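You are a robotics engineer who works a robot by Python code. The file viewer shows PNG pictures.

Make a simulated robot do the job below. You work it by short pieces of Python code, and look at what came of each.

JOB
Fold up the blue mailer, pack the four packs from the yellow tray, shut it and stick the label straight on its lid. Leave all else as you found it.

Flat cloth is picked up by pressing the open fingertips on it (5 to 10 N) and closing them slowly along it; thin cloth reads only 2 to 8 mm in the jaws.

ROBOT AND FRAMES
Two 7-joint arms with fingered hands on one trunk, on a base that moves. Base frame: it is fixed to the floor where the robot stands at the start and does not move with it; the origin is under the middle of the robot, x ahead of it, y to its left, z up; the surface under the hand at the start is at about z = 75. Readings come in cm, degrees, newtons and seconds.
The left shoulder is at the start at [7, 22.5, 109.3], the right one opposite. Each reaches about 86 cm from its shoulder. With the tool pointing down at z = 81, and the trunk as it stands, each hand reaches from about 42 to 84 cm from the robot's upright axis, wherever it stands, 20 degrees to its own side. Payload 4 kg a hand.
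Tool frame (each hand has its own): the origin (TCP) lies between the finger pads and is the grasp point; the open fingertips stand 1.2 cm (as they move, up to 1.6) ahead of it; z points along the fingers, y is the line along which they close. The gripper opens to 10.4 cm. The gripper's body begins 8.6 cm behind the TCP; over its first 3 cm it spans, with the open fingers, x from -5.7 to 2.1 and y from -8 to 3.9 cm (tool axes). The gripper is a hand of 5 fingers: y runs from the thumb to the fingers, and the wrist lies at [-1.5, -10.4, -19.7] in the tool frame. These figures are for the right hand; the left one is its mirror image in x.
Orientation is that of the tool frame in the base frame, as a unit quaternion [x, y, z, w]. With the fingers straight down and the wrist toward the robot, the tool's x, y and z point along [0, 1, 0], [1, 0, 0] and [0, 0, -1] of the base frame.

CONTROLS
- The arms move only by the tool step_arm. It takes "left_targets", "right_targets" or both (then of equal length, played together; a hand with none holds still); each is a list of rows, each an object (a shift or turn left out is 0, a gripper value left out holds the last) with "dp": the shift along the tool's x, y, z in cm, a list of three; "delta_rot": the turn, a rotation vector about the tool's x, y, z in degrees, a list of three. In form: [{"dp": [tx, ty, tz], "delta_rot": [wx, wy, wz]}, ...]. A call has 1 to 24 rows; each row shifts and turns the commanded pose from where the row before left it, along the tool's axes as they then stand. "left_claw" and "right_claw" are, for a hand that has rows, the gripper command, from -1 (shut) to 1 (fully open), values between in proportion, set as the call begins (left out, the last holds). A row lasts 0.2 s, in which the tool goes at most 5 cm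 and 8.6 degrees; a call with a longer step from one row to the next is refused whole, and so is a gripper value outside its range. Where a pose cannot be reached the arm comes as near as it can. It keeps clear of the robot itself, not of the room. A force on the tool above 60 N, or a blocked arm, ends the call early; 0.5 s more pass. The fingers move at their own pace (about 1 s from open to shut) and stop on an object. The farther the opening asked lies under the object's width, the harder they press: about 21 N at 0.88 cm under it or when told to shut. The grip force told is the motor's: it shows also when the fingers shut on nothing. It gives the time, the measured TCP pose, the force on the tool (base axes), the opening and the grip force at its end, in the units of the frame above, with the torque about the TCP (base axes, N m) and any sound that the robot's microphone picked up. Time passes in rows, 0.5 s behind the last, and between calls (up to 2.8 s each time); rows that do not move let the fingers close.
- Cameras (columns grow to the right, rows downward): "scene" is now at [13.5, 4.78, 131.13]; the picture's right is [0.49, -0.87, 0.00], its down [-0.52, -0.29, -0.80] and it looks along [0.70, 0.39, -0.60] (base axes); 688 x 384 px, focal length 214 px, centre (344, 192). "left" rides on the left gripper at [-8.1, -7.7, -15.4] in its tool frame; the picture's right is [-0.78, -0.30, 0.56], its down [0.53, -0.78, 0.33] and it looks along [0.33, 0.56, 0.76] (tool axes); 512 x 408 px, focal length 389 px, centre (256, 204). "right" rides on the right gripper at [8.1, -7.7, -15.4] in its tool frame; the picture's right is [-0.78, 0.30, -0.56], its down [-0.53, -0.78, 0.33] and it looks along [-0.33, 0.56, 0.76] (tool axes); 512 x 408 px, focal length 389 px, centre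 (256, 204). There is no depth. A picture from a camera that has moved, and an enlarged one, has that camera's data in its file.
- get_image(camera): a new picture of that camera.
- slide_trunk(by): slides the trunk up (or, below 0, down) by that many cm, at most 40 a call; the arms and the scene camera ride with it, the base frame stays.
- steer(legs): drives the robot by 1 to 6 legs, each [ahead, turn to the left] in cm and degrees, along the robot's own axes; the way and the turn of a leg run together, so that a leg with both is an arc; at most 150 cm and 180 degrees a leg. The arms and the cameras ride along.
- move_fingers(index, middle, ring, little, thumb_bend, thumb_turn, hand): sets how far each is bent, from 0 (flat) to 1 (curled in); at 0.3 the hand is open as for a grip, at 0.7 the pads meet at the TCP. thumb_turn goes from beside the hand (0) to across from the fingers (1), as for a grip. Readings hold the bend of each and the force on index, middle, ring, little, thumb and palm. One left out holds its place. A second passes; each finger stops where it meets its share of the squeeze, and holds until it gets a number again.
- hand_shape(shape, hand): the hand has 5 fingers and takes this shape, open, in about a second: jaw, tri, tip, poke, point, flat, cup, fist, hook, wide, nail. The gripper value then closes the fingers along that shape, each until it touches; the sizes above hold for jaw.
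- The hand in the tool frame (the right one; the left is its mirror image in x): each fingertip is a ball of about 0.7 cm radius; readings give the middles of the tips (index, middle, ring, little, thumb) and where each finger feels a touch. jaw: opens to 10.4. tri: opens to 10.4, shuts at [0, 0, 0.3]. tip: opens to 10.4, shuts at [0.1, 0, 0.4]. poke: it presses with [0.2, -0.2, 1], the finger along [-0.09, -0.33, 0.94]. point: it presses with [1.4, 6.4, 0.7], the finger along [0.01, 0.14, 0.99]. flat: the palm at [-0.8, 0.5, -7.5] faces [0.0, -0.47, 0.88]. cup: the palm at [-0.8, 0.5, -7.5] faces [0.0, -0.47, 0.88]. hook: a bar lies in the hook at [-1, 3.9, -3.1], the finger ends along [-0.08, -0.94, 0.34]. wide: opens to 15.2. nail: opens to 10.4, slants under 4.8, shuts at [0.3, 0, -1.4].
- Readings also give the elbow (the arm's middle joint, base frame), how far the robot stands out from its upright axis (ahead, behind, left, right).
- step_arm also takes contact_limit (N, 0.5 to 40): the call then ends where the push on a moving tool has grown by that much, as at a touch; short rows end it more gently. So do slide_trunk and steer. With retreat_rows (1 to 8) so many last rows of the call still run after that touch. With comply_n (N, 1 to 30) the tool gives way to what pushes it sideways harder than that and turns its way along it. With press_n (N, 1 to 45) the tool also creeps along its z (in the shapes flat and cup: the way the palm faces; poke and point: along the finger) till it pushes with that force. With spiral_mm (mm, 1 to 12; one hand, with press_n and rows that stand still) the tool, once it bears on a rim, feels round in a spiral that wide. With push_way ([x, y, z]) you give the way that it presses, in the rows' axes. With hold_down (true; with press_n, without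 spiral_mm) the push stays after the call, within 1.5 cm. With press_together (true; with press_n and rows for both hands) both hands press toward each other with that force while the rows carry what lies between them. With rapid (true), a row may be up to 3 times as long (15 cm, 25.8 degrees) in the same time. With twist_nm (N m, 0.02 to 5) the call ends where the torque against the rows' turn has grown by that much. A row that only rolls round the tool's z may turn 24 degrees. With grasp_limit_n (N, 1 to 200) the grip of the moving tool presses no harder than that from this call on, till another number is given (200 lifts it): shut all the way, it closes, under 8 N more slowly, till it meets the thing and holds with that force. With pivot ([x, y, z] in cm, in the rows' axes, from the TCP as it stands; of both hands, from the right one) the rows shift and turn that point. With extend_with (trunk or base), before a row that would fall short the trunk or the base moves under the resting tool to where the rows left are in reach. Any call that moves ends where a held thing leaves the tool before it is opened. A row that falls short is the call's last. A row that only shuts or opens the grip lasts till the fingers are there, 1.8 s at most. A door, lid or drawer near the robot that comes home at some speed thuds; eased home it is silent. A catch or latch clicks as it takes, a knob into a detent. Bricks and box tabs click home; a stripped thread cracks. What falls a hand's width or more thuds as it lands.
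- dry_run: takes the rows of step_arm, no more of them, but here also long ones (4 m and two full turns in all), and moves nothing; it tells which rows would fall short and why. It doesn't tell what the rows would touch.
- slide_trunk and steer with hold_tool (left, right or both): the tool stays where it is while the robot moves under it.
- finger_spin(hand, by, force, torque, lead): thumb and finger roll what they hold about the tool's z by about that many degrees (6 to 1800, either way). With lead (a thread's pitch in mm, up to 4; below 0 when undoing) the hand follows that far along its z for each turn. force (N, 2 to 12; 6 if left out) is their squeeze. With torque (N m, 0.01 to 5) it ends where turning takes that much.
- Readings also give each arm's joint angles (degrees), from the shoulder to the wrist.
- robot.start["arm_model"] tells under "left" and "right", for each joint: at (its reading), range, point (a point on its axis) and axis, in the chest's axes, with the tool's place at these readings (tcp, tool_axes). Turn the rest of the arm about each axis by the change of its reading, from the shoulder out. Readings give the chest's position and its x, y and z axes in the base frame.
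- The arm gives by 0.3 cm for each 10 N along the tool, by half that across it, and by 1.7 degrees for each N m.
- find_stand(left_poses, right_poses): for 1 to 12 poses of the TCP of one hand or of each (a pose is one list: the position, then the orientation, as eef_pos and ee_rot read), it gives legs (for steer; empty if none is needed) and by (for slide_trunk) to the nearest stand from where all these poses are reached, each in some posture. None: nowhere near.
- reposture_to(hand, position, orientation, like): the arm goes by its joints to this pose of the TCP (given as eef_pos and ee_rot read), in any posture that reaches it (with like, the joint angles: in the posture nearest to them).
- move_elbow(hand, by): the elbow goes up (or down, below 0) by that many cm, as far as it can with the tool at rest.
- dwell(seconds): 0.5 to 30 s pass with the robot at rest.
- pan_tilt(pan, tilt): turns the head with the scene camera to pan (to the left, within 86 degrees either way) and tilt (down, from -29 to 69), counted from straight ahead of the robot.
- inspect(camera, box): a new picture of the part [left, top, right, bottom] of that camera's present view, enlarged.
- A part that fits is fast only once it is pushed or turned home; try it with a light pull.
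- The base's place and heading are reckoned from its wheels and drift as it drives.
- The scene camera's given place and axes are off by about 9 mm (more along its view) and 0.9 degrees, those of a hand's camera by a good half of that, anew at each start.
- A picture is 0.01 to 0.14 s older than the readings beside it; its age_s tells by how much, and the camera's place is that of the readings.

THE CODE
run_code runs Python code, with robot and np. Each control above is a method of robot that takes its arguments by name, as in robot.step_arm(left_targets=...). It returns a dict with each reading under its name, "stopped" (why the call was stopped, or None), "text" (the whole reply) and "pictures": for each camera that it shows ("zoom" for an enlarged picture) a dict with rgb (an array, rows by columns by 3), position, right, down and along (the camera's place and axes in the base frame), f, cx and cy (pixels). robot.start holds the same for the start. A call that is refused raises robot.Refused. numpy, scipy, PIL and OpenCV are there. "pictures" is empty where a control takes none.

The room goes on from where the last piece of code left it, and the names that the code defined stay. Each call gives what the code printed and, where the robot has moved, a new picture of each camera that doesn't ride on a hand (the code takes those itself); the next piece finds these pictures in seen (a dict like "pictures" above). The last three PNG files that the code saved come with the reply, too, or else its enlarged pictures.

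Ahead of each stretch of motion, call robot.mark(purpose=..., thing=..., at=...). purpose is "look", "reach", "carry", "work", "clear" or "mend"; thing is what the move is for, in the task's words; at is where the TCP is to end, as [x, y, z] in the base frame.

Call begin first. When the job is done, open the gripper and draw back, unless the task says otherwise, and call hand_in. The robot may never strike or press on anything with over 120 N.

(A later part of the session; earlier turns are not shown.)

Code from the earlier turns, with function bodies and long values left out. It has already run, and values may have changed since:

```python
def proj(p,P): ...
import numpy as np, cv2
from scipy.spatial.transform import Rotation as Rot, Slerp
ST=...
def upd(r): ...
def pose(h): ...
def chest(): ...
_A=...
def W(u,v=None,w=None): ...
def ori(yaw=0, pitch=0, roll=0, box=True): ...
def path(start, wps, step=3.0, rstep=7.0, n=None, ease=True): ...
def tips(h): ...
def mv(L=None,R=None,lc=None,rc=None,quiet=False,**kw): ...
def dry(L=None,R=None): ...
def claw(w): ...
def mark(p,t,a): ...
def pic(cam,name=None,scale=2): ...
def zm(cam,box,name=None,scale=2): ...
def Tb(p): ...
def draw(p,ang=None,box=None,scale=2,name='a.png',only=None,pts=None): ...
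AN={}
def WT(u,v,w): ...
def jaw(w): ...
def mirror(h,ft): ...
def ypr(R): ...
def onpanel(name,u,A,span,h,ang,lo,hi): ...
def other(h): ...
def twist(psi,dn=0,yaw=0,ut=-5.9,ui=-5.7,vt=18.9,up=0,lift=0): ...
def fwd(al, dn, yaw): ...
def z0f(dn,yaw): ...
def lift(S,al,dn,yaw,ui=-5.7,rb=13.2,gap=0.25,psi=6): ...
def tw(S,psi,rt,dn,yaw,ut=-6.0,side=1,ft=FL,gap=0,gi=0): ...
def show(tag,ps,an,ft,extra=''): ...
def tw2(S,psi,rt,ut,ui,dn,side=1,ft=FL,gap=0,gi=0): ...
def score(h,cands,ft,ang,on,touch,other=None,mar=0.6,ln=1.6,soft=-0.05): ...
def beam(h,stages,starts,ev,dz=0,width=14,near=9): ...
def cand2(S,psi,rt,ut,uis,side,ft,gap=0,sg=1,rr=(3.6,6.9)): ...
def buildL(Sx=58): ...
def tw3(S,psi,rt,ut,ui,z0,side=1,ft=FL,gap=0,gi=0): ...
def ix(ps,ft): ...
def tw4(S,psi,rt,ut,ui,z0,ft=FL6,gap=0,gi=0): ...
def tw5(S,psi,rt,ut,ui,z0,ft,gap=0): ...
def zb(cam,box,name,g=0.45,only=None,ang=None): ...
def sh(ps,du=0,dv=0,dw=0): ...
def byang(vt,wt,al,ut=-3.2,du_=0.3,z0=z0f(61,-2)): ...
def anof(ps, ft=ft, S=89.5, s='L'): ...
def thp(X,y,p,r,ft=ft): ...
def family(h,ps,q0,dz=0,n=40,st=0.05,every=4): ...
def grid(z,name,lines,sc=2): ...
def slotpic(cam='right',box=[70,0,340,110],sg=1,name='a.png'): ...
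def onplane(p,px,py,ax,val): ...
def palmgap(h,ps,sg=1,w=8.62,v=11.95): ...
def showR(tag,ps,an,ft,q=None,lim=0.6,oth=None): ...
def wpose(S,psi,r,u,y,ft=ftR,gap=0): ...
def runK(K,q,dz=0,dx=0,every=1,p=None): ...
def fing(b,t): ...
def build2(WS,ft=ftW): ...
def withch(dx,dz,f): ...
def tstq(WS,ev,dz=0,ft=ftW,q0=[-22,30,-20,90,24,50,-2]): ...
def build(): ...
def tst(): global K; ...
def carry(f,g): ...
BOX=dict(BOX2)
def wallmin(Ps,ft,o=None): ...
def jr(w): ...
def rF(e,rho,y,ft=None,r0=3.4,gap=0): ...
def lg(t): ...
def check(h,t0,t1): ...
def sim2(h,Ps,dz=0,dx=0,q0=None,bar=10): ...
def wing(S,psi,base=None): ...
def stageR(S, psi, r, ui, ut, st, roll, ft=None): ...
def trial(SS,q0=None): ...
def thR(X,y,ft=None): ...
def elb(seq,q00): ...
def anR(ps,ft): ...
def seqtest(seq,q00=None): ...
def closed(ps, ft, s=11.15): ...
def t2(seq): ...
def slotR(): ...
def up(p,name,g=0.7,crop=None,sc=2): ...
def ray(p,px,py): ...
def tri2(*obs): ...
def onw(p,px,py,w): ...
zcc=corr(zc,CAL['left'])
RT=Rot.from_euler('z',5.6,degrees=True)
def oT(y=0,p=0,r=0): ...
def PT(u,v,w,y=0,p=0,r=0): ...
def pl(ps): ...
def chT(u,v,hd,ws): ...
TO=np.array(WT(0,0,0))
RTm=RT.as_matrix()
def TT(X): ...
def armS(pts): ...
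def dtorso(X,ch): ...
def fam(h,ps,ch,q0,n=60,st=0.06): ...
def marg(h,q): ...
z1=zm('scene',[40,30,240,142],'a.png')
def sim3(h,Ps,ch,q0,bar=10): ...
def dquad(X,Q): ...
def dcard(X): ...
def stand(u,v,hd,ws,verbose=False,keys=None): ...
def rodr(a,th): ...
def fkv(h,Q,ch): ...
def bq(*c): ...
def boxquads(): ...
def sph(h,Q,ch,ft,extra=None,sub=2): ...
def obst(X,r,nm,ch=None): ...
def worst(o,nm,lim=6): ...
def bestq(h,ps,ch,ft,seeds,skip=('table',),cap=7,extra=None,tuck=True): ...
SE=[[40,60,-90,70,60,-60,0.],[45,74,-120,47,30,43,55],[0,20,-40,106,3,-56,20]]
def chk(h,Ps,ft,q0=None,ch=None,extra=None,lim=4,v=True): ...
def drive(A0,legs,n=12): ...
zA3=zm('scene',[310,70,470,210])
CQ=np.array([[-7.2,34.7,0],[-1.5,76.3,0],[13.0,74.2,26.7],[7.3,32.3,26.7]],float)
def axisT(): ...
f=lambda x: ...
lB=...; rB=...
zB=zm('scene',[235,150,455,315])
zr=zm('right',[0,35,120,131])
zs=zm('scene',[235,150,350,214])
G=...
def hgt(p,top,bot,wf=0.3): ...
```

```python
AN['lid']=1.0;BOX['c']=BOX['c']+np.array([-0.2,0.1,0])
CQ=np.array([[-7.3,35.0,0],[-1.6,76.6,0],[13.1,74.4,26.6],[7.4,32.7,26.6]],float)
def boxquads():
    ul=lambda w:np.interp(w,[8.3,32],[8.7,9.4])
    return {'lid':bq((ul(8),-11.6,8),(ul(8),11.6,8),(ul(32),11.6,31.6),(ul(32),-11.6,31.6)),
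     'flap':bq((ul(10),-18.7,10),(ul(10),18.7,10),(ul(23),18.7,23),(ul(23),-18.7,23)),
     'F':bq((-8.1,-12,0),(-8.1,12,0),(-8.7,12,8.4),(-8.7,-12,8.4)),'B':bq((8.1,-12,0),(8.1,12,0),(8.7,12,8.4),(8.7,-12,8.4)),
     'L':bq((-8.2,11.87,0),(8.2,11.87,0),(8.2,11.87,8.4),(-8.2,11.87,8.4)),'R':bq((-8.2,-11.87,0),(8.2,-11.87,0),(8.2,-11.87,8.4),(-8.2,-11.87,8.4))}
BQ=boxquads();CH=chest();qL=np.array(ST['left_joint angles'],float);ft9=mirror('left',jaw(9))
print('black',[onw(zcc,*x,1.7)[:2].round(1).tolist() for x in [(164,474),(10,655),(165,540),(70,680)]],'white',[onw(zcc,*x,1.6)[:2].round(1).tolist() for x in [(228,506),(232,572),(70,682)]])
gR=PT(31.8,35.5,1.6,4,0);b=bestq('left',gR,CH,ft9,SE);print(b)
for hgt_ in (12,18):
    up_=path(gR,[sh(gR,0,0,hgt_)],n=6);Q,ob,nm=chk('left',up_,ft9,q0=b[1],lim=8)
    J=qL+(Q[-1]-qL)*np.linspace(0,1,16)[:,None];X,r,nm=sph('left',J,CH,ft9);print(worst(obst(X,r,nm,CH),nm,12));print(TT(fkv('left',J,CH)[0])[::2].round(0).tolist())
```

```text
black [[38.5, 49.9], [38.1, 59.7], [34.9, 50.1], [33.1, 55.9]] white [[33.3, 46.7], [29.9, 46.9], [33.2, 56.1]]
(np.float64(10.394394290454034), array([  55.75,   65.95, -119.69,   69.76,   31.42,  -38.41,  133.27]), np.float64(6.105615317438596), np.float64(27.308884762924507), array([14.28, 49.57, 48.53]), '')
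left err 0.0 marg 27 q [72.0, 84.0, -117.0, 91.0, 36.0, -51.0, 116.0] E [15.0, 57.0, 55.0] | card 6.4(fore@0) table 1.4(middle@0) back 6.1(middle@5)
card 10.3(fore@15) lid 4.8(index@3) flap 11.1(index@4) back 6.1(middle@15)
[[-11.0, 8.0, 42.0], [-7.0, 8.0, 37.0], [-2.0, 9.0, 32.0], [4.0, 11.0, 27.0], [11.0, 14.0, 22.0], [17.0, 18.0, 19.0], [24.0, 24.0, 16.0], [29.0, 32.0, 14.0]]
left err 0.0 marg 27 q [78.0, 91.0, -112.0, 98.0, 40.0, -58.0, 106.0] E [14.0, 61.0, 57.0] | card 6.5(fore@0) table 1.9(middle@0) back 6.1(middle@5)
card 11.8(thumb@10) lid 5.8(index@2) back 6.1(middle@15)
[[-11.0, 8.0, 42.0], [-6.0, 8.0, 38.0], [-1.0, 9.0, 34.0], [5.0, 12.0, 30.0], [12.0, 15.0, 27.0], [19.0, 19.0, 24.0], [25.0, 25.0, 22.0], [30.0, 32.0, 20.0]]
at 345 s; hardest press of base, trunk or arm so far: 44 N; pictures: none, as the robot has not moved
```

```python
def repo(h,q,ch=None):
    t,R_,_=fkv(h,q,ch or chest());p=t[0];Rq=Rot.from_matrix(R_[0])
    r=upd(robot.reposture_to(hand=h,position=[float(x) for x in p],orientation=[float(x) for x in Rq.as_quat()],like=[float(x) for x in q]))
    print('repo',r['stopped'],'t',ST['clock'],'T',Tb(ST[h+'_eef_pos']).round(1),'q',ST[h+'_joint angles'],'dq',(np.array(ST[h+'_joint angles'])-q).round(0).tolist(),'F',ST[h+'_ft_force'],'w',ST[h+'_gripper_width'],ST['hardest press of base, trunk or arm so far'])
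    return r
up_=path(gR,[sh(gR,0,0,14)],n=6);Q,ob,nm=chk('left',up_,ft9,q0=b[1],lim=8);qpreR=Q[-1]
mark('reach','red pack (paper clips)',gR[0])
r=repo('left',qpreR)
l1=pic('left','a.png');s1=pic('scene','b.png');r1=pic('right','c.png')
```

```text
left err 0.0 marg 27 q [74.0, 86.0, -115.0, 94.0, 38.0, -54.0, 112.0] E [14.0, 59.0, 56.0] | card 6.4(fore@0) table 1.6(middle@0) back 6.1(middle@5)
repo None t 348.1 T [31.7 35.6 15.6] q [60.7, 86.3, -101.7, 93.5, 37.4, -54.1, 111.5] dq [-13.0, 0.0, 14.0, -0.0, -0.0, -0.0, -1.0] F [0.3, -0.1, -0.2] w 8.12 44 N
at 348 s; hardest press of base, trunk or arm so far: 44 N; pictures: scene, a.png, b.png, c.png
```

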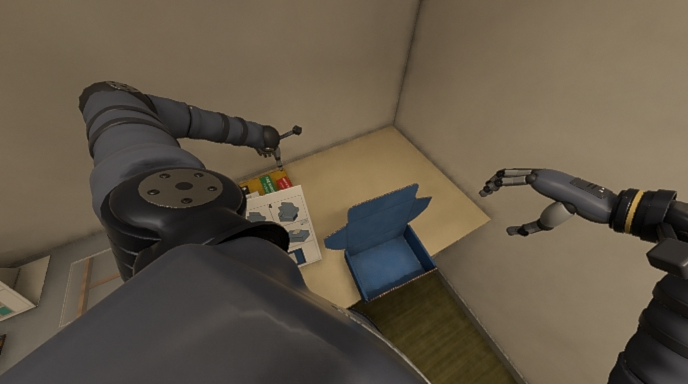

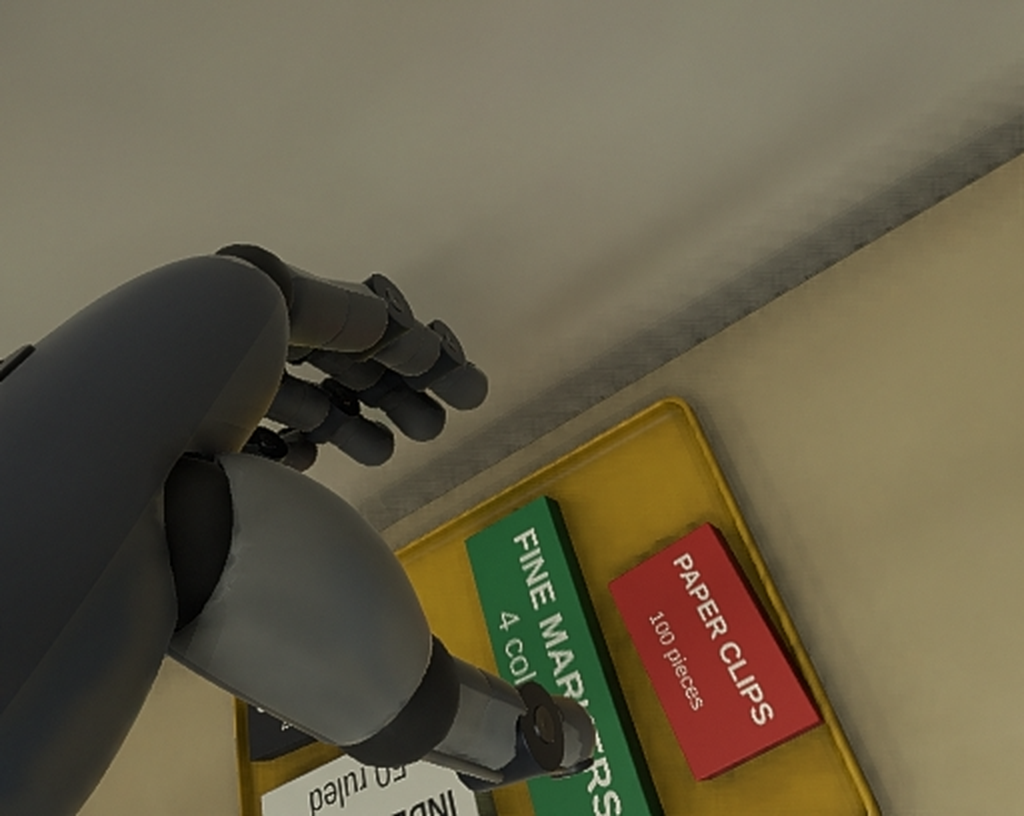

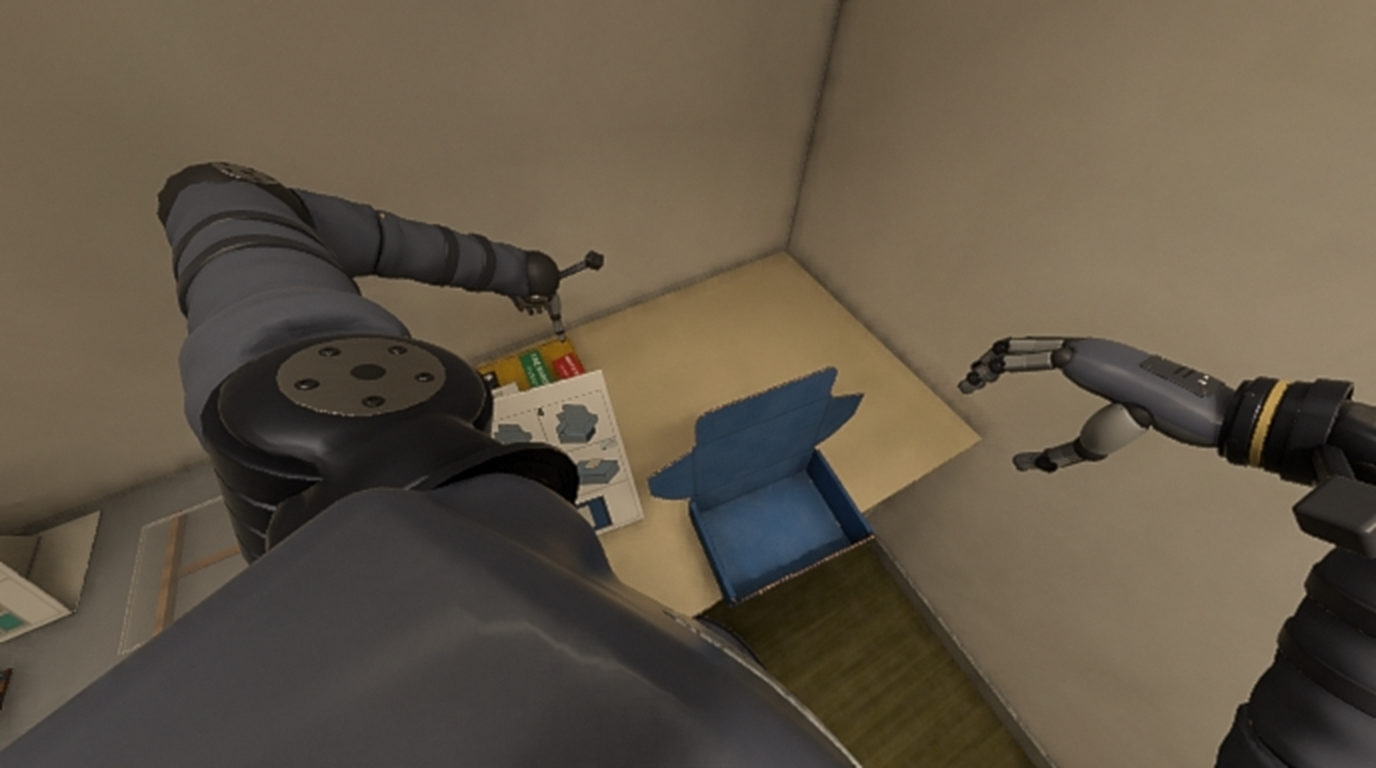

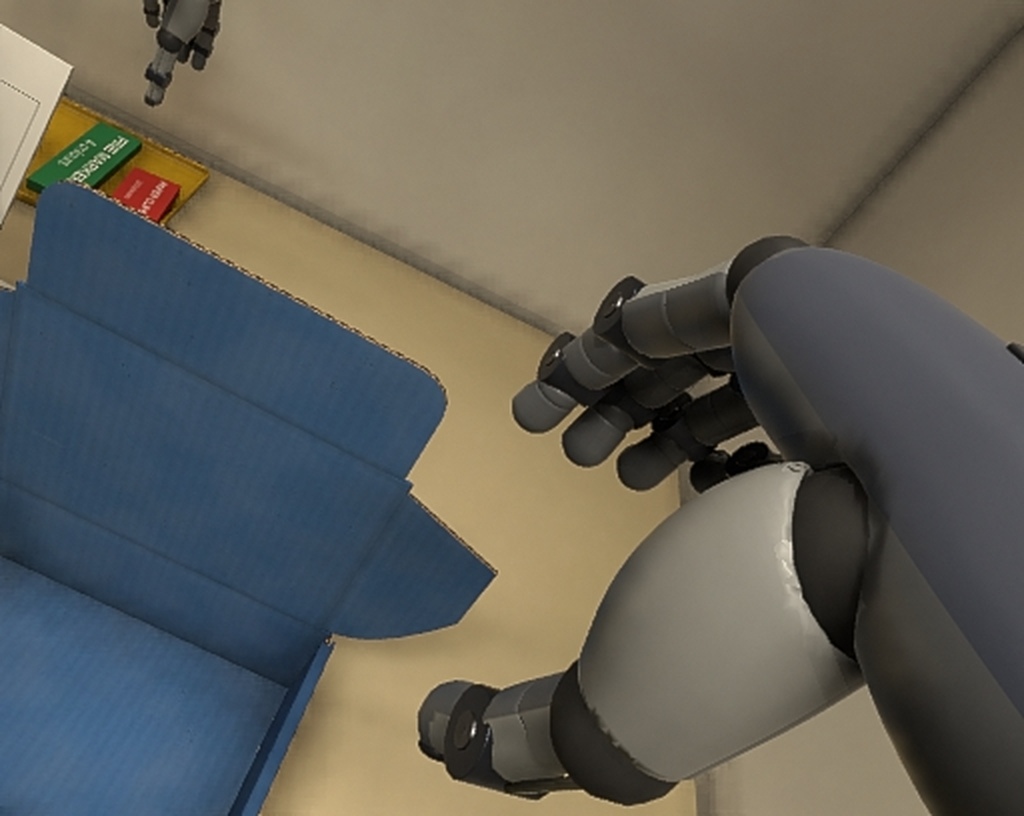

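```python
red=np.array([onw(l1,*x,1.6)[:2] for x in [(609,585),(707,521),(822,721),(699,780)]]);print(red.round(2),red.mean(0))
def rect(c):
    a=(c[1]-c[0]+c[2]-c[3])/2;b=(c[0]-c[3]+c[1]-c[2])/2
    return c.mean(0).round(2),np.linalg.norm(a).round(2),np.linalg.norm(b).round(2),round(np.degrees(np.arctan2(b[1],b[0])),1),round(np.degrees(np.arctan2(a[1],a[0]))+90,1)
print(rect(red))
for k,o in {'rFL':(609,585),'rFR':(707,521),'gFL':(466,539),'gFR':(545,496)}.items():
    print(k,[Tb(tri2((l1,)+o,g)[0]).round(1).tolist() for g in G[k][:2]],onw(l1,*o,1.6).round(1))
print('white',[onw(l1,*x,1.6)[:2].round(1).tolist() for x in [(261,794),(345,757),(475,790),(478,815)]],'black',[onw(l1,*x,1.7)[:2].round(1).tolist() for x in [(248,708),(250,745),(290,730)]])
print('rim',[onw(l1,*x,1.2)[:2].round(1).tolist() for x in [(678,402),(875,810),(240,700),(245,815),(400,555)]])
zl=zm('left',[100,300,280,408]);up(zl,'a.png',g=0.6)
zs1=zm('scene',[225,150,340,214]);up(zs1,'b.png',g=0.7)
```

```text
[[34.5  38.64]
 [35.15 33.77]
 [27.1  32.83]
 [26.63 37.73]] [30.85 35.74]
(array([30.85, 35.74]), np.float64(4.91), np.float64(8.01), np.float64(6.6), np.float64(6.5))
rFL [[34.4, 38.6, 1.9], [34.4, 38.6, 1.9]] [34.5 38.6  1.6]
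rFR [[35.1, 33.8, 1.7], [35.1, 33.8, 1.8]] [35.1 33.8  1.6]
gFL [[39.6, 45.1, 1.6], [39.6, 45.0, 1.5]] [39.5 44.9  1.6]
gFR [[39.5, 40.3, 1.8], [39.6, 40.3, 1.7]] [39.6 40.2  1.6]
white [[32.4, 60.2], [32.4, 54.3], [29.0, 47.3], [28.1, 47.5]] black [[36.8, 60.7], [34.9, 60.7], [34.7, 57.7]]
rim [[40.7, 33.0], [24.2, 32.5], [37.7, 61.8], [31.9, 62.0], [40.7, 49.3]]
at 348 s; hardest press of base, trunk or arm so far: 44 N; pictures: a.png, b.png
```

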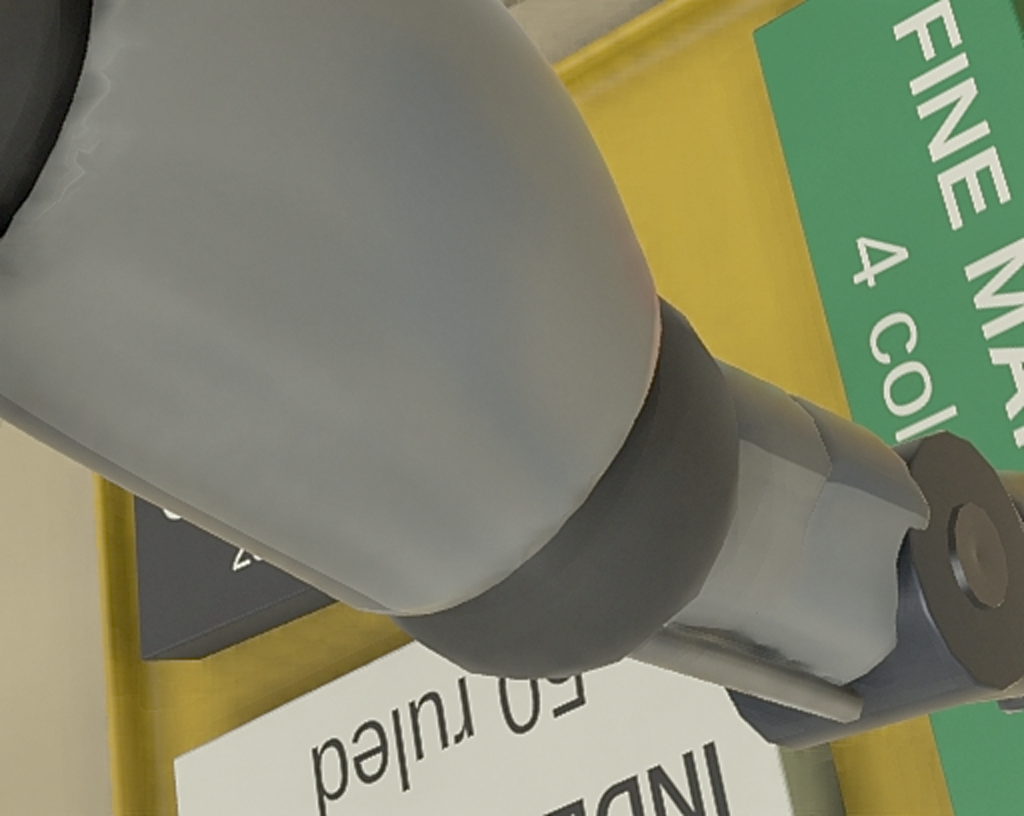

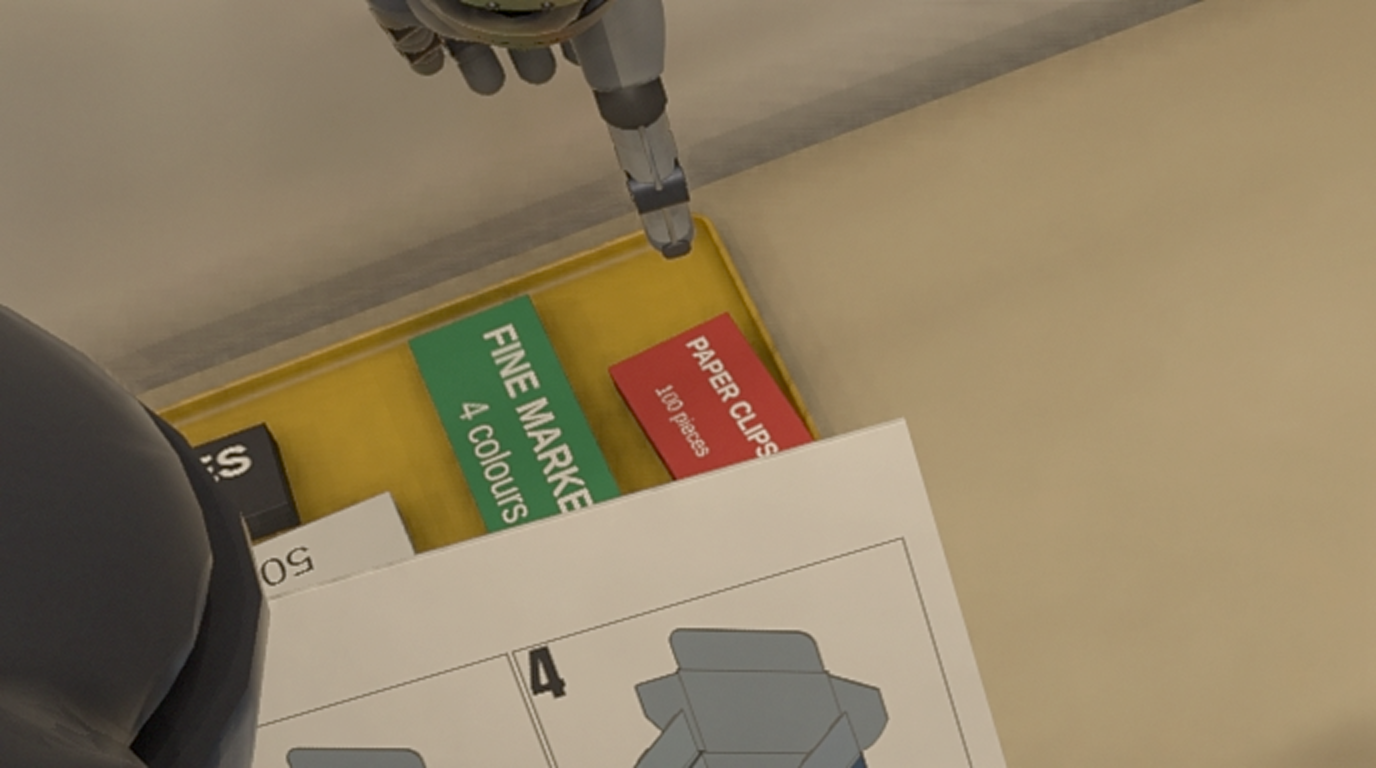

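```python
def tsh(ps,du=0,dv=0,dw=0): return (ps[0]+RT.apply([du,dv,dw]),ps[1])
c=np.array([30.95,35.6]);gR=PT(c[0],c[1],1.5,6.5,0);ft94=mirror('left',jaw(9.4))
PL=path(pose('left'),[tsh(gR,0,0,7),tsh(gR,0,0,2.2)],n=7)
PR=path(pose('right'),[tsh(pose('right'),-17,-2,-6)],n=7)
Q,ob,nm=chk('left',PL+[gR],ft94,lim=7);chk('right',PR,jaw(6.5),lim=12);ok=dry(PL,PR)
if ob['card'].min()>3.5:
    r=mv(PL,PR,lc=claw(9.4))
    l2=pic('left')
    pts=[WT(x[0],x[1],1.75) for x in red]+[np.array(t)-[0,0,2.2] for t in tips('left')]
    draw(l2,name='a.png',only=['F'],pts=pts)
    print(Tb(ST['left_eef_pos']),Tb(ST['left_elbow']),TT(tips('left')).round(2))
```

```text
left err 0.0 marg 40 q [48.0, 67.0, -107.0, 71.0, 31.0, -43.0, 131.0] E [14.0, 51.0, 48.0] | card 5.3(fore@7) table 0.4(middle@7) back 6.1(middle@0)
right err 0.0 marg 19 q [13.0, 37.0, 10.0, 120.0, 93.0, -96.0, -28.0] E [-75.0, 18.0, 33.0] | 
dry: every row is in reach
clock: 350.0 | left joints allow a turn about the tool's z of: [50.0, -90.0] | right joints allow a turn about the tool's z of: [170.0, -160.0] | hardest press of base, trunk or arm so far: 44 N | stops so far: 1  
  left box [49.6  23.94  3.84] F [-0.5 -0.7  0.9] M [0.01, -0.01, 0.0] w 9.38 ff [0.0, 0.0, 0.0, 0.0, 0.0, 0.1] elb [70.0, 60.97, 124.23] q [48.1, 70.5, -104.2, 75.7, 30.5, -45.2, 128.2]
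  right box [-24.52 -15.51  37.11] F [-0.2  0.9 -0.2] M [0.01, 0.02, 0.0] w 6.59 ff [0.1, 0.0, 0.1, 0.0, 0.0, 0.0] elb [-15.56, 17.7, 108.09] q [12.7, 37.6, 9.6, 119.8, 93.0, -95.3, -27.7]
[31.03 35.31  3.84] [14.16 52.59 49.34] [[36.41 35.25  3.5 ]
 [36.24 36.99  3.39]
 [36.01 38.67  3.78]
 [35.64 40.02  5.54]
 [25.48 34.77  3.54]]
at 350 s; hardest press of base, trunk or arm so far: 44 N; pictures: scene, a.png
```

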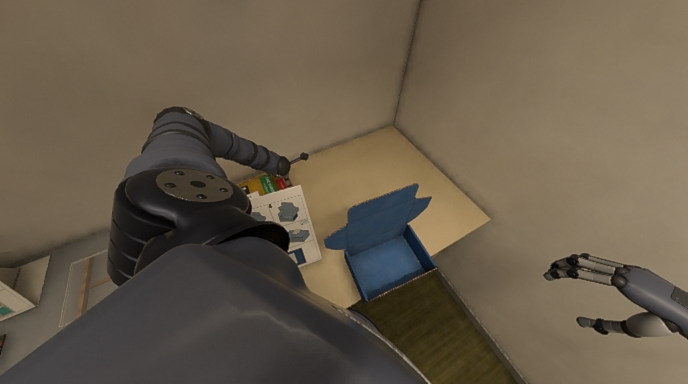

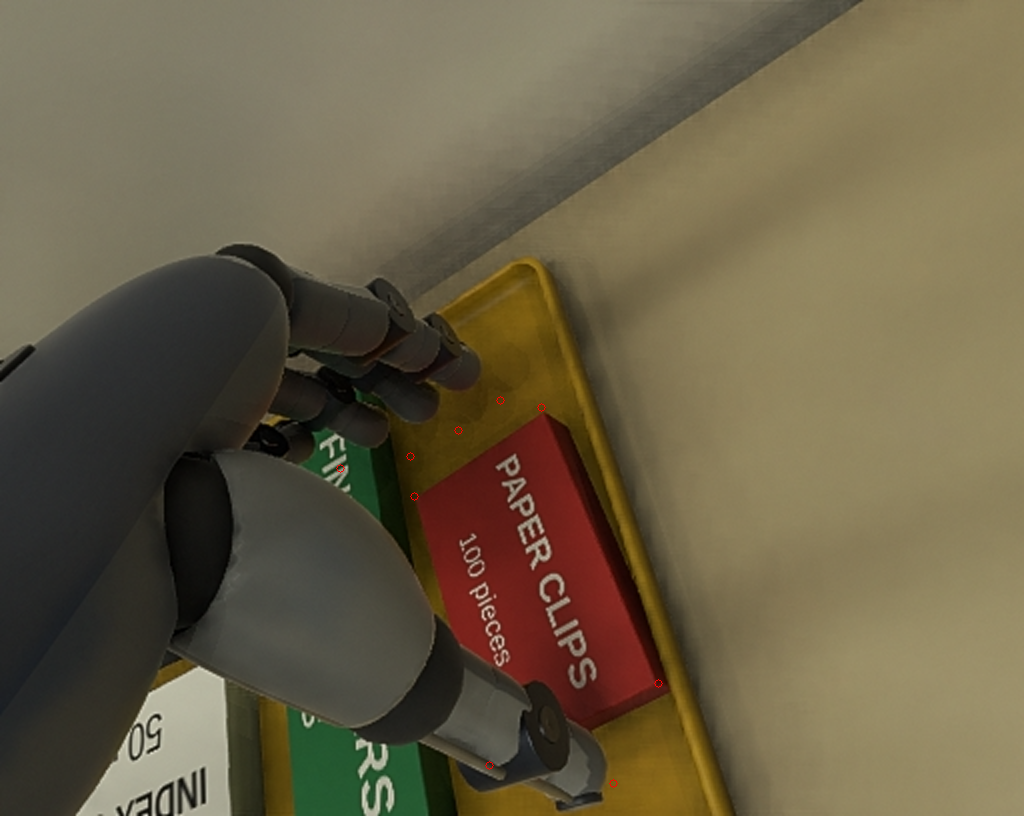

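```python
g=PT(30.9,35.5,1.1,6.5,0)
r=mv(path(pose('left'),[g],n=4,ease=False),contact_limit=2.5)
print(Tb(ST['left_eef_pos']),TT(tips('left')).round(2),ST.get('left_touch'))
p=pose('left');w0=Tb(p[0])[2]
if w0<1.9:
    g=(p[0]+[0,0,0.15 if r['stopped'] else 0.0],p[1])
    r=mv([g,g,g,g],lc=claw(6.5),grasp_limit_n=10)
    print(Tb(ST['left_eef_pos']),TT(tips('left')).round(2),ST.get('left_touch'))
l3=pic('left','a.png')
```

```text
clock: 351.7 | left joints allow a turn about the tool's z of: [50.0, -80.0] | hardest press of base, trunk or arm so far: 44 N | stops so far: 1 | stopped in row 4 (left hand): the force on the tool changed by as much as was asked; the commanded pose now lies on the row's line, as far along as the tool got | STOP: stopped in row 4 (left hand): the force on the tool changed by as much as was asked; the commanded pose now lies on the row's line, as far along as the tool got
  left box [49.55 24.1   1.69] F [0.  0.4 0.6] M [0.0, 0.01, 0.0] w 9.42 ff [0.1, 0.0, 0.0, 0.0, 0.0, 0.0] elb [69.84, 59.32, 122.54] q [47.4, 67.4, -106.3, 71.5, 30.9, -43.2, 130.1]
[30.99 35.47  1.69] [[36.37 35.45  1.31]
 [36.19 37.19  1.21]
 [35.95 38.86  1.61]
 [35.58 40.21  3.37]
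 [25.44 34.88  1.42]] [[-0.87, 5.32, 0.94], [0.64, 4.86, 1.13], None, None, [-0.14, -5.26, 1.01]]
clock: 353.0 | left_mean force: [0.02, 0.0, 0.04] | left_touch: [[-0.58, 3.97, 0.38], [1.15, 3.96, 0.41], [2.84, 3.87, -0.02], -, [0.05, -4.08, 0.29]] | right_mean force: [-0.22, 0.07, 0.05] | left joints allow a turn about the tool's z of: [50.0, -80.0] | hardest press of base, trunk or arm so far: 44 N | stops so far: 1  
  left box [49.55 24.3   1.85] F [ 0.2 -0.2  0.3] M [-0.01, -0.03, -0.01] w 7.63 ff [5.8, 2.0, 1.4, 0.0, 9.2, 0.0] elb [69.74, 59.59, 122.9] q [47.4, 67.6, -106.3, 71.7, 31.1, -43.1, 129.9]
[31.01 35.66  1.85] [[35.49 35.6   1.47]
 [35.35 37.3   1.51]
 [35.16 38.98  1.8 ]
 [34.29 40.26  3.07]
 [26.47 35.12  1.61]] [[-0.58, 3.97, 0.38], [1.15, 3.96, 0.41], [2.84, 3.87, -0.02], None, [0.05, -4.08, 0.29]]
at 353 s; hardest press of base, trunk or arm so far: 44 N; pictures: scene, a.png
```

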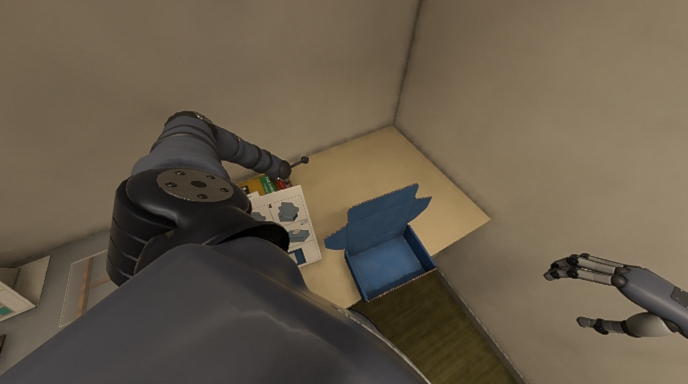

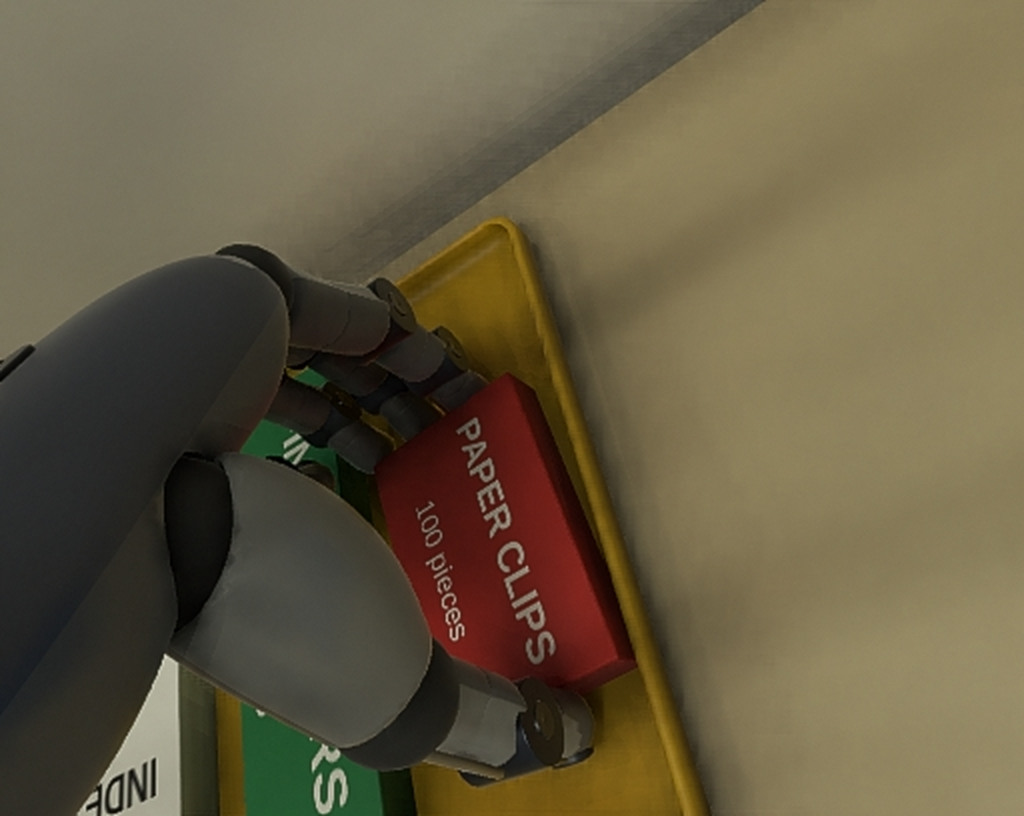

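```python
def fkJ(h,Q,ch):
    A=_A[h];N=len(Q);R=np.tile(np.eye(3),(N,1,1));t=np.zeros((N,3));pts=[];axs=[]
    for i in range(7):
        p=np.array(A['pt'][i],float);a=np.array(A['ax'][i],float);a=a/np.linalg.norm(a)
        pts.append(R@p+t);axs.append(R@a);Ri=rodr(a,np.radians(Q[:,i]-A['at'][i]));t=t+np.einsum('nij,nj->ni',R,p-Ri@p);R=R@Ri
    return (R@np.array(A['tcp'],float)+t)@ch[1].T+ch[0],ch[1]@(R@np.array(A['R'],float)),np.stack(pts,1)@ch[1].T+ch[0],np.stack(axs,1)@ch[1].T
def simB(h,P,RM,ch,q0,it=3):
    N,M=P.shape[:2];Q=np.tile(np.array(q0,float),(N,1));lo,hi=_A[h]['rng'].T;sg=1 if h=='left' else -1;out=[];E=[]
    for m in range(M):
        for k in range(it):
            t,Rt,pts,axs=fkJ(h,Q,ch);e=np.c_[P[:,m]-t,20*Rot.from_matrix(RM[:,m]@Rt.transpose(0,2,1)).as_rotvec()]
            J=np.concatenate([np.cross(axs,t[:,None]-pts),20*axs],2).transpose(0,2,1);JT=J.transpose(0,2,1)
            Ji=JT@np.linalg.inv(J@JT+np.where(Q[:,3]>20,0.3,20)[:,None,None]*np.eye(6));dq=np.einsum('nij,nj->ni',Ji,e)*(0.6 if k==0 else 1)
            El=(pts[:,3]-ch[0])@ch[1];v=27.5-El[:,1]*sg-np.maximum(El[:,0]-20,0)
            if (v>0.05).any():
                nv=np.linalg.svd(J)[2][:,-1];Je=np.cross(axs,pts[:,3:4]-pts);Je[:,3:]=0;dv=np.einsum('nij,ni->nj',Je,nv)@ch[1][:,1]*sg
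                dq=dq+nv*np.where((v>0.05)&(abs(dv)>1.5),np.clip(v/np.where(abs(dv)>1.5,dv,1),-.06,.06),0)[:,None]
            dq*=np.minimum(1,0.25/(abs(dq).max(1)+1e-9))[:,None];Q=np.clip(Q+np.degrees(dq),lo,hi)
        out.append(Q);E.append(np.linalg.norm(e,axis=1))
    return np.stack(out,1),np.stack(E,1)
def packS(lx,ly,h=1.4,x0=0,zb=1.35):
    xs=np.linspace(-lx/2+.7,lx/2-.7,max(2,int(lx/2.5)+1));ys=np.linspace(-ly/2+.7,ly/2-.7,max(2,int(ly/2.5)+1))
    P=np.array([[x+x0,y,zb-0.7] for x in xs for y in ys]);return P,np.full(len(P),0.9)
def yprT(R):
    f=lambda a:(oT(*a).inv()*R).as_rotvec();from scipy.optimize import least_squares as ls
    y=RT.inv().apply(R.apply([0,1,0]));return ls(f,[np.degrees(np.arctan2(y[1],y[0])),0,0]).x
def vec(ps): return np.r_[Tb(ps[0]),yprT(ps[1])]
print(vec(pose('left')),vec(PT(1,2,3,-60,20,10)))
M0=oT(0,0,0).as_matrix()
ex=Rot.from_matrix(oT(0,20,0).as_matrix()@M0.T).as_rotvec(degrees=True);er=Rot.from_matrix(oT(0,0,20).as_matrix()@M0.T).as_rotvec(degrees=True);print(RT.inv().apply(ex),RT.inv().apply(er))
for order in ('ZYX','ZXY'):
    a=[-60,-20,10] if order=='ZYX' else [-60,10,-20]
    print(order,((RT*Rot.from_euler(order,a,degrees=True)*RT.inv()*oT(0,0,0)).inv()*oT(-60,20,10)).magnitude())
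```

```text
[31.01 35.66  1.85  6.74 -0.16  0.02] [  1.   2.   3. -60.  20.  10.]
[  0. -20.  -0.] [20.  0. -0.]
ZYX 1.2509268882771e-16
ZXY 0.06054005488355871
at 353 s; hardest press of base, trunk or arm so far: 44 N; pictures: none, as the robot has not moved
```

```python
from scipy.interpolate import CubicSpline, PchipInterpolator as PCH
import time
def v2pose(V):
    sh_=V.shape[:-1];V=V.reshape(-1,6);P=V[:,:3]@RTm.T+TO
    R=RTm@Rot.from_euler('ZYX',np.c_[V[:,3],-V[:,4],V[:,5]],degrees=True).as_matrix()@RTm.T@M0
    return P.reshape(sh_+(3,)),R.reshape(sh_+(3,3))
def spline(Wp,M,tk):
    return PCH(tk,Wp,axis=-2)(np.linspace(0,1,M+1)[1:])
def cem(h,Wp0,sig,q0,ft,extra=None,ch=None,N=70,iters=10,M=22,want=None,wantq=None,goal={},seed=0,wl=0.02,tmax=50):
    ch=ch or chest();rng=np.random.default_rng(seed);mu=np.array(Wp0,float);sg=np.array(sig,float);lo,hi=_A[h]['rng'].T
    d=np.r_[0,np.cumsum(np.linalg.norm(np.diff(mu[:,:3],axis=0),axis=1)+0.15*np.linalg.norm(np.diff(mu[:,3:],axis=0),axis=1))];tk=d/d[-1];best=None;t0=time.time()
    g={'card':5,'lid':4,'flap':4,'back':4,'body':4,'F':1.5,'B':1.5,'L':1.5,'R':1.5,'stand':4};g.update(goal)
    for it in range(iters):
        Wp=mu+sg*rng.standard_normal((N,)+mu.shape);Wp[0]=mu
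        if best is not None: Wp[1]=best[1]
        V=spline(Wp,M,tk);P,R=v2pose(V);Q,E=simB(h,P,R,ch,q0)
        X,r,nm=sph(h,Q.reshape(-1,7),ch,ft,extra,sub=4);o=obst(X,r,nm,ch);c=np.zeros(N)
        for k,x in g.items(): c+=np.maximum(x-o[k].min(1).reshape(N,M).min(1),0)**2
        m=np.minimum(Q-lo,hi-Q).min((1,2));c+=np.maximum(14-m,0)**2*0.1+5*np.maximum(E.max(1)-0.3,0)
        Vs=np.concatenate([Wp[:,:1],V],1);dV=np.diff(Vs,axis=1);c+=wl*(np.linalg.norm(dV[...,:3],axis=2).sum(1)+0.2*np.linalg.norm(dV[...,3:],axis=2).sum(1))
        c+=0.01*(np.diff(dV*[1,1,1,.2,.2,.2],axis=1)**2).sum((1,2))
        if wantq is not None: c+=0.05*(np.linalg.norm(fkv(h,Q[:,-1],ch)[2][:,3]-fkv(h,wantq,ch)[2][0,3],axis=1))**2
        i=np.argsort(c)
        if best is None or c[i[0]]<best[0]: best=(c[i[0]],Wp[i[0]].copy(),Q[i[0]].copy(),tk)
        el=Wp[i[:N//6]];mu=el.mean(0);sg=0.65*sg+0.35*el.std(0)*1.2
        if time.time()-t0>tmax: break
    return best
def mkpath(Wp,tk,step=4.6,rstep=7.8,ease=True,n=None):
    f=PCH(tk,Wp,axis=0);t=np.linspace(0,1,600);V=f(t);P,R=v2pose(V);Rr=Rot.from_matrix(R)
    ds=np.maximum(np.linalg.norm(np.diff(P,axis=0),axis=1)/step,np.degrees((Rr[:-1].inv()*Rr[1:]).magnitude())/rstep);s=np.r_[0,np.cumsum(ds)];L=s[-1]
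    if n is None: n=int(np.ceil(L+(1.5 if ease else 0)))
    w=np.ones(n)
    if ease: w[0]=w[-1]=0.45;w[1]=w[-2]=0.8
    V=f(np.interp(np.cumsum(w)/w.sum()*L,s,t));P,R=v2pose(V);return [(P[i],Rot.from_matrix(R[i])) for i in range(n)]
def bvec(u,v,w,y,p=0,r=0): return vec((np.array(W(u,v,w)),ori(y,p,r)))
S=vec(pose('left'));Ered=bvec(-3.3,-5.0,4.5,-90);ftr=mirror('left',jaw(7.7));pk=packS(4.9,8)
Wp0=[S,S+[0,0,7,0,0,0],[14,20,27,-30,5,0],[-8,10,37,-70,20,0],[-22,9,33,-90,15,0],Ered+[0,0,9,0,0,0],Ered]
sig=[[0]*6,[.5,.5,1,2,2,2],[4,5,4,25,12,12],[3,4,2,25,15,12],[2,4,2,15,12,12],[.7,.7,1,3,3,3],[0]*6]
t0=time.time();q0=np.array(ST['left_joint angles'],float);B1=cem('left',Wp0,sig,q0,ftr,pk,iters=14);print(time.time()-t0,B1[0]);print(B1[1].round(0))
PL=mkpath(B1[1],B1[3]);print(len(PL));Q,ob,nm=chk('left',PL,ftr,extra=pk,lim=7);print(Q[::3].round(0))
```

```text
4.035202980041504 42.506425384743224
[[ 31.  36.   2.   7.  -0.   0.]
 [ 31.  37.   9.  -3.  -0.  -1.]
 [ 19.  10.  15. -21. -13. -30.]
 [ -2.  -3.  32. -60. -29.  -3.]
 [-20.   4.  29. -49. -20.   1.]
 [-24.  10.  11. -89.   2.  12.]
 [-24.  11.   4. -95.   0.   0.]]
31
left err 0.0 marg 6 q [74.0, 11.0, -141.0, 100.0, 5.0, -52.0, 119.0] E [-1.0, 23.0, 47.0] | card 6.1(fore@0) lid -1.7(fore@30) flap 4.2(little@23) F 2.4(pack@29) B 6.8(little@30) R 0.4(middle@30) table 2.2(pack@0)
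[[  49.   72. -106.   77.   29.  -43.  128.]
 [  56.   84. -104.   92.   26.  -36.  118.]
 [  59.   76. -100.   89.   32.  -29.  120.]
 [  69.   65. -103.   86.   54.  -29.  102.]
 [  82.   53. -103.   79.   84.  -48.   65.]
 [  90.   38. -101.   69.   92.  -68.   48.]
 [  94.   29. -104.   83.   87.  -73.   67.]
 [  96.   20. -109.  105.   73.  -78.  106.]
 [  91.   11. -121.  112.   50.  -78.  112.]
 [  82.    5. -136.  110.   23.  -75.  114.]
 [  74.   11. -141.  100.    5.  -52.  119.]]
at 353 s; hardest press of base, trunk or arm so far: 44 N; pictures: none, as the robot has not moved
```

```python
def simB2(h,P,RM,ch,Q0,it=3):
    # like simB, but each sample has its own start
    N,M=P.shape[:2];Q=np.array(Q0,float);lo,hi=_A[h]['rng'].T;sg=1 if h=='left' else -1;out=[];E=[]
    for m in range(M):
        for k in range(it):
            t,Rt,pts,axs=fkJ(h,Q,ch);e=np.c_[P[:,m]-t,20*Rot.from_matrix(RM[:,m]@Rt.transpose(0,2,1)).as_rotvec()]
            J=np.concatenate([np.cross(axs,t[:,None]-pts),20*axs],2).transpose(0,2,1);JT=J.transpose(0,2,1)
            Ji=JT@np.linalg.inv(J@JT+np.where(Q[:,3]>20,0.3,20)[:,None,None]*np.eye(6));dq=np.einsum('nij,nj->ni',Ji,e)*(0.6 if k==0 else 1)
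            El=(pts[:,3]-ch[0])@ch[1];v=27.5-El[:,1]*sg-np.maximum(El[:,0]-20,0)
            if (v>0.05).any():
                nv=np.linalg.svd(J)[2][:,-1];Je=np.cross(axs,pts[:,3:4]-pts);Je[:,3:]=0;dv=np.einsum('nij,ni->nj',Je,nv)@ch[1][:,1]*sg
                dq=dq+nv*np.where((v>0.05)&(abs(dv)>1.5),np.clip(v/np.where(abs(dv)>1.5,dv,1),-.06,.06),0)[:,None]
            dq*=np.minimum(1,0.25/(abs(dq).max(1)+1e-9))[:,None];Q=np.clip(Q+np.degrees(dq),lo,hi)
        out.append(Q);E.append(np.linalg.norm(e,axis=1))
    return np.stack(out,1),np.stack(E,1)
def q2vec(h,Q,ch):
    t,R,_=fkv(h,Q,ch);a=Rot.from_matrix(RTm.T@R@M0.T@RTm).as_euler('ZYX',degrees=True);return np.c_[TT(t),a[:,0],-a[:,1],a[:,2]]
def transit(qA,qa0,mid0,End,ft,extra,iters=25,N=90,seed=0,goal={},rev=False,sq=14,tmax=50):
    h='left';ch=chest();rng=np.random.default_rng(seed);lo,hi=_A[h]['rng'].T;mu=np.r_[qa0,mid0];sg=np.r_[np.full(7,sq),2,3,3,10,8,8];best=None;t0=time.time()
    g1={'card':6,'lid':6,'flap':6,'back':4.5,'body':5};g2={'lid':3.3,'flap':3.3,'body':4.5,'F':1.5,'B':1.5,'L':1.2,'R':1.2,'stand':4,'card':5};g2.update(goal);tk=np.array([0,.42,.78,1]);M1=12;M2=12
    for it in range(iters):
        x=mu+sg*rng.standard_normal((N,13));x[0]=mu
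        if best is not None: x[1]=best[1]
        x[:,:7]=np.clip(x[:,:7],lo+10,hi-10);qa=x[:,:7];J=qA+(qa[:,None]-qA)*np.linspace(0,1,M1+1)[1:,None]
        Va=q2vec(h,qa,ch);Wp=np.stack([Va,x[:,7:],np.tile(End+[0,0,7,0,0,0],(N,1)),np.tile(End,(N,1))],1)
        V=spline(Wp,M2,tk);P,R=v2pose(V);Q,E=simB2(h,P,R,ch,qa);c=np.zeros(N)
        for QQ,g in ((J,g1),(Q,g2)):
            X,r,nm=sph(h,QQ.reshape(-1,7),ch,ft,extra,sub=4);o=obst(X,r,nm,ch)
            for k,y in g.items(): c+=np.maximum(y-o[k].min(1).reshape(N,-1).min(1),0)**2
        m=np.minimum(Q-lo,hi-Q).min((1,2));c+=np.maximum(14-m,0)**2*0.1+5*np.maximum(E.max(1)-0.3,0)
        Vs=np.concatenate([q2vec(h,np.r_[qA][None],ch)[None].repeat(N,0),q2vec(h,J.reshape(-1,7),ch).reshape(N,M1,6),V],1);dV=np.diff(Vs,axis=1);dV[...,3:]=(dV[...,3:]+180)%360-180
        c+=0.04*(np.linalg.norm(dV[...,:3],axis=2).sum(1)+0.15*np.linalg.norm(dV[...,3:],axis=2).sum(1))+0.002*(abs(qa-qA).sum(1)+abs(Q[:,-1]-qa).sum(1))
        c+=0.02*np.maximum(np.hypot(Vs[...,4],Vs[...,5]).max(1)-35,0)**2
        i=np.argsort(c)
        if best is None or c[i[0]]<best[0]: best=(c[i[0]],x[i[0]].copy(),Wp[i[0]].copy(),tk,Vs[i[0]].copy())
        el=x[i[:N//6]];mu=el.mean(0);sg=0.7*sg+0.3*el.std(0)*1.15
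        if time.time()-t0>tmax: break
    return best
def showtr(qA,B,ft,extra):
    J=qA+(B[1][:7]-qA)*np.linspace(0,1,20)[:,None];X,r,nm=sph('left',J,chest(),ft,extra,sub=1);print('cost %.1f'%B[0],'qa',B[1][:7].round(0).tolist(),'|',worst(obst(X,r,nm,chest()),nm,9))
    print(B[4][::2].round(0).astype(int).tolist());PL=mkpath(B[2],B[3]);print(len(PL),'rows');return chk('left',PL,ft,q0=B[1][:7],extra=extra,lim=7)
Lift=path(pose('left'),[tsh(pose('left'),0,0,4),tsh(pose('left'),-2,-3,13)],n=5);Ql,ob,nm=chk('left',Lift,ftr,extra=pk,lim=7)
Ered=bvec(-3.3,-4.4,4.0,-90)
for qa0 in ([40,30,-60,115,40,-80,20],[60,45,-70,105,80,-75,20]):
    t0=time.time();B=transit(Ql[-1],np.array(qa0,float),[-25,10,24,-90,10,0],Ered,ftr,pk);print(time.time()-t0);showtr(Ql[-1],B,ftr,pk);globals()['B_%d'%qa0[0]]=B
```

```text
left err 0.0 marg 41 q [61.0, 82.0, -101.0, 96.0, 37.0, -61.0, 117.0] E [15.0, 57.0, 54.0] | card 6.0(fore@0) table 1.8(pack@0)
4.774854898452759
cost 6.5 qa [50.0, 20.0, -14.0, 100.0, 43.0, -105.0, 11.0] | card 8.1(upper@18) lid 9.0(upper@19)
[[29, 33, 15, 7, 0, 0], [24, 20, 18, -11, -1, 1], [17, 11, 23, -27, -3, 2], [11, 4, 29, -43, -4, 1], [5, 1, 35, -58, -4, -1], [0, -1, 40, -73, -3, -5], [-2, -1, 43, -88, 0, -8], [-14, 3, 37, -98, 12, -4], [-22, 6, 31, -104, 18, -1], [-24, 8, 24, -104, 17, 0], [-24, 11, 16, -97, 5, 0], [-24, 11, 9, -95, 0, 0], [-24, 11, 4, -95, 0, 0]]
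13 rows
left err 0.0 marg 12 q [-2.0, 12.0, -39.0, 100.0, -2.0, -55.0, 16.0] E [-12.0, 51.0, 25.0] | card 4.9(upper@2) lid 2.9(pack@3) flap 3.0(fore@12) F 2.4(pack@12) B 6.8(little@12) R 1.0(middle@12) table 2.4(pack@12)
5.061013221740723
cost 6.6 qa [50.0, 17.0, -25.0, 101.0, 36.0, -93.0, 3.0] | card 8.0(upper@17) lid 6.9(upper@19)
[[29, 33, 15, 7, 0, 0], [23, 20, 17, -14, -2, 2], [16, 10, 21, -34, -2, 3], [8, 3, 26, -53, -2, 4], [1, -1, 31, -70, 0, 4], [-4, -4, 37, -86, 2, 4], [-8, -5, 41, -101, 6, 5], [-19, 3, 34, -106, 20, -1], [-25, 9, 27, -108, 25, -4], [-26, 10, 20, -107, 22, -4], [-25, 11, 15, -98, 6, -1], [-24, 11, 9, -95, 0, 0], [-24, 11, 4, -95, 0, 0]]
14 rows
left err 0.0 marg 13 q [-3.0, 11.0, -38.0, 100.0, -2.0, -55.0, 15.0] E [-13.0, 51.0, 25.0] | card 5.0(upper@2) lid 2.5(pack@2) flap 3.3(fore@13) F 2.4(pack@13) B 6.8(little@13) R 1.0(middle@13) table 2.4(pack@13)
at 353 s; hardest press of base, trunk or arm so far: 44 N; pictures: none, as the robot has not moved
```

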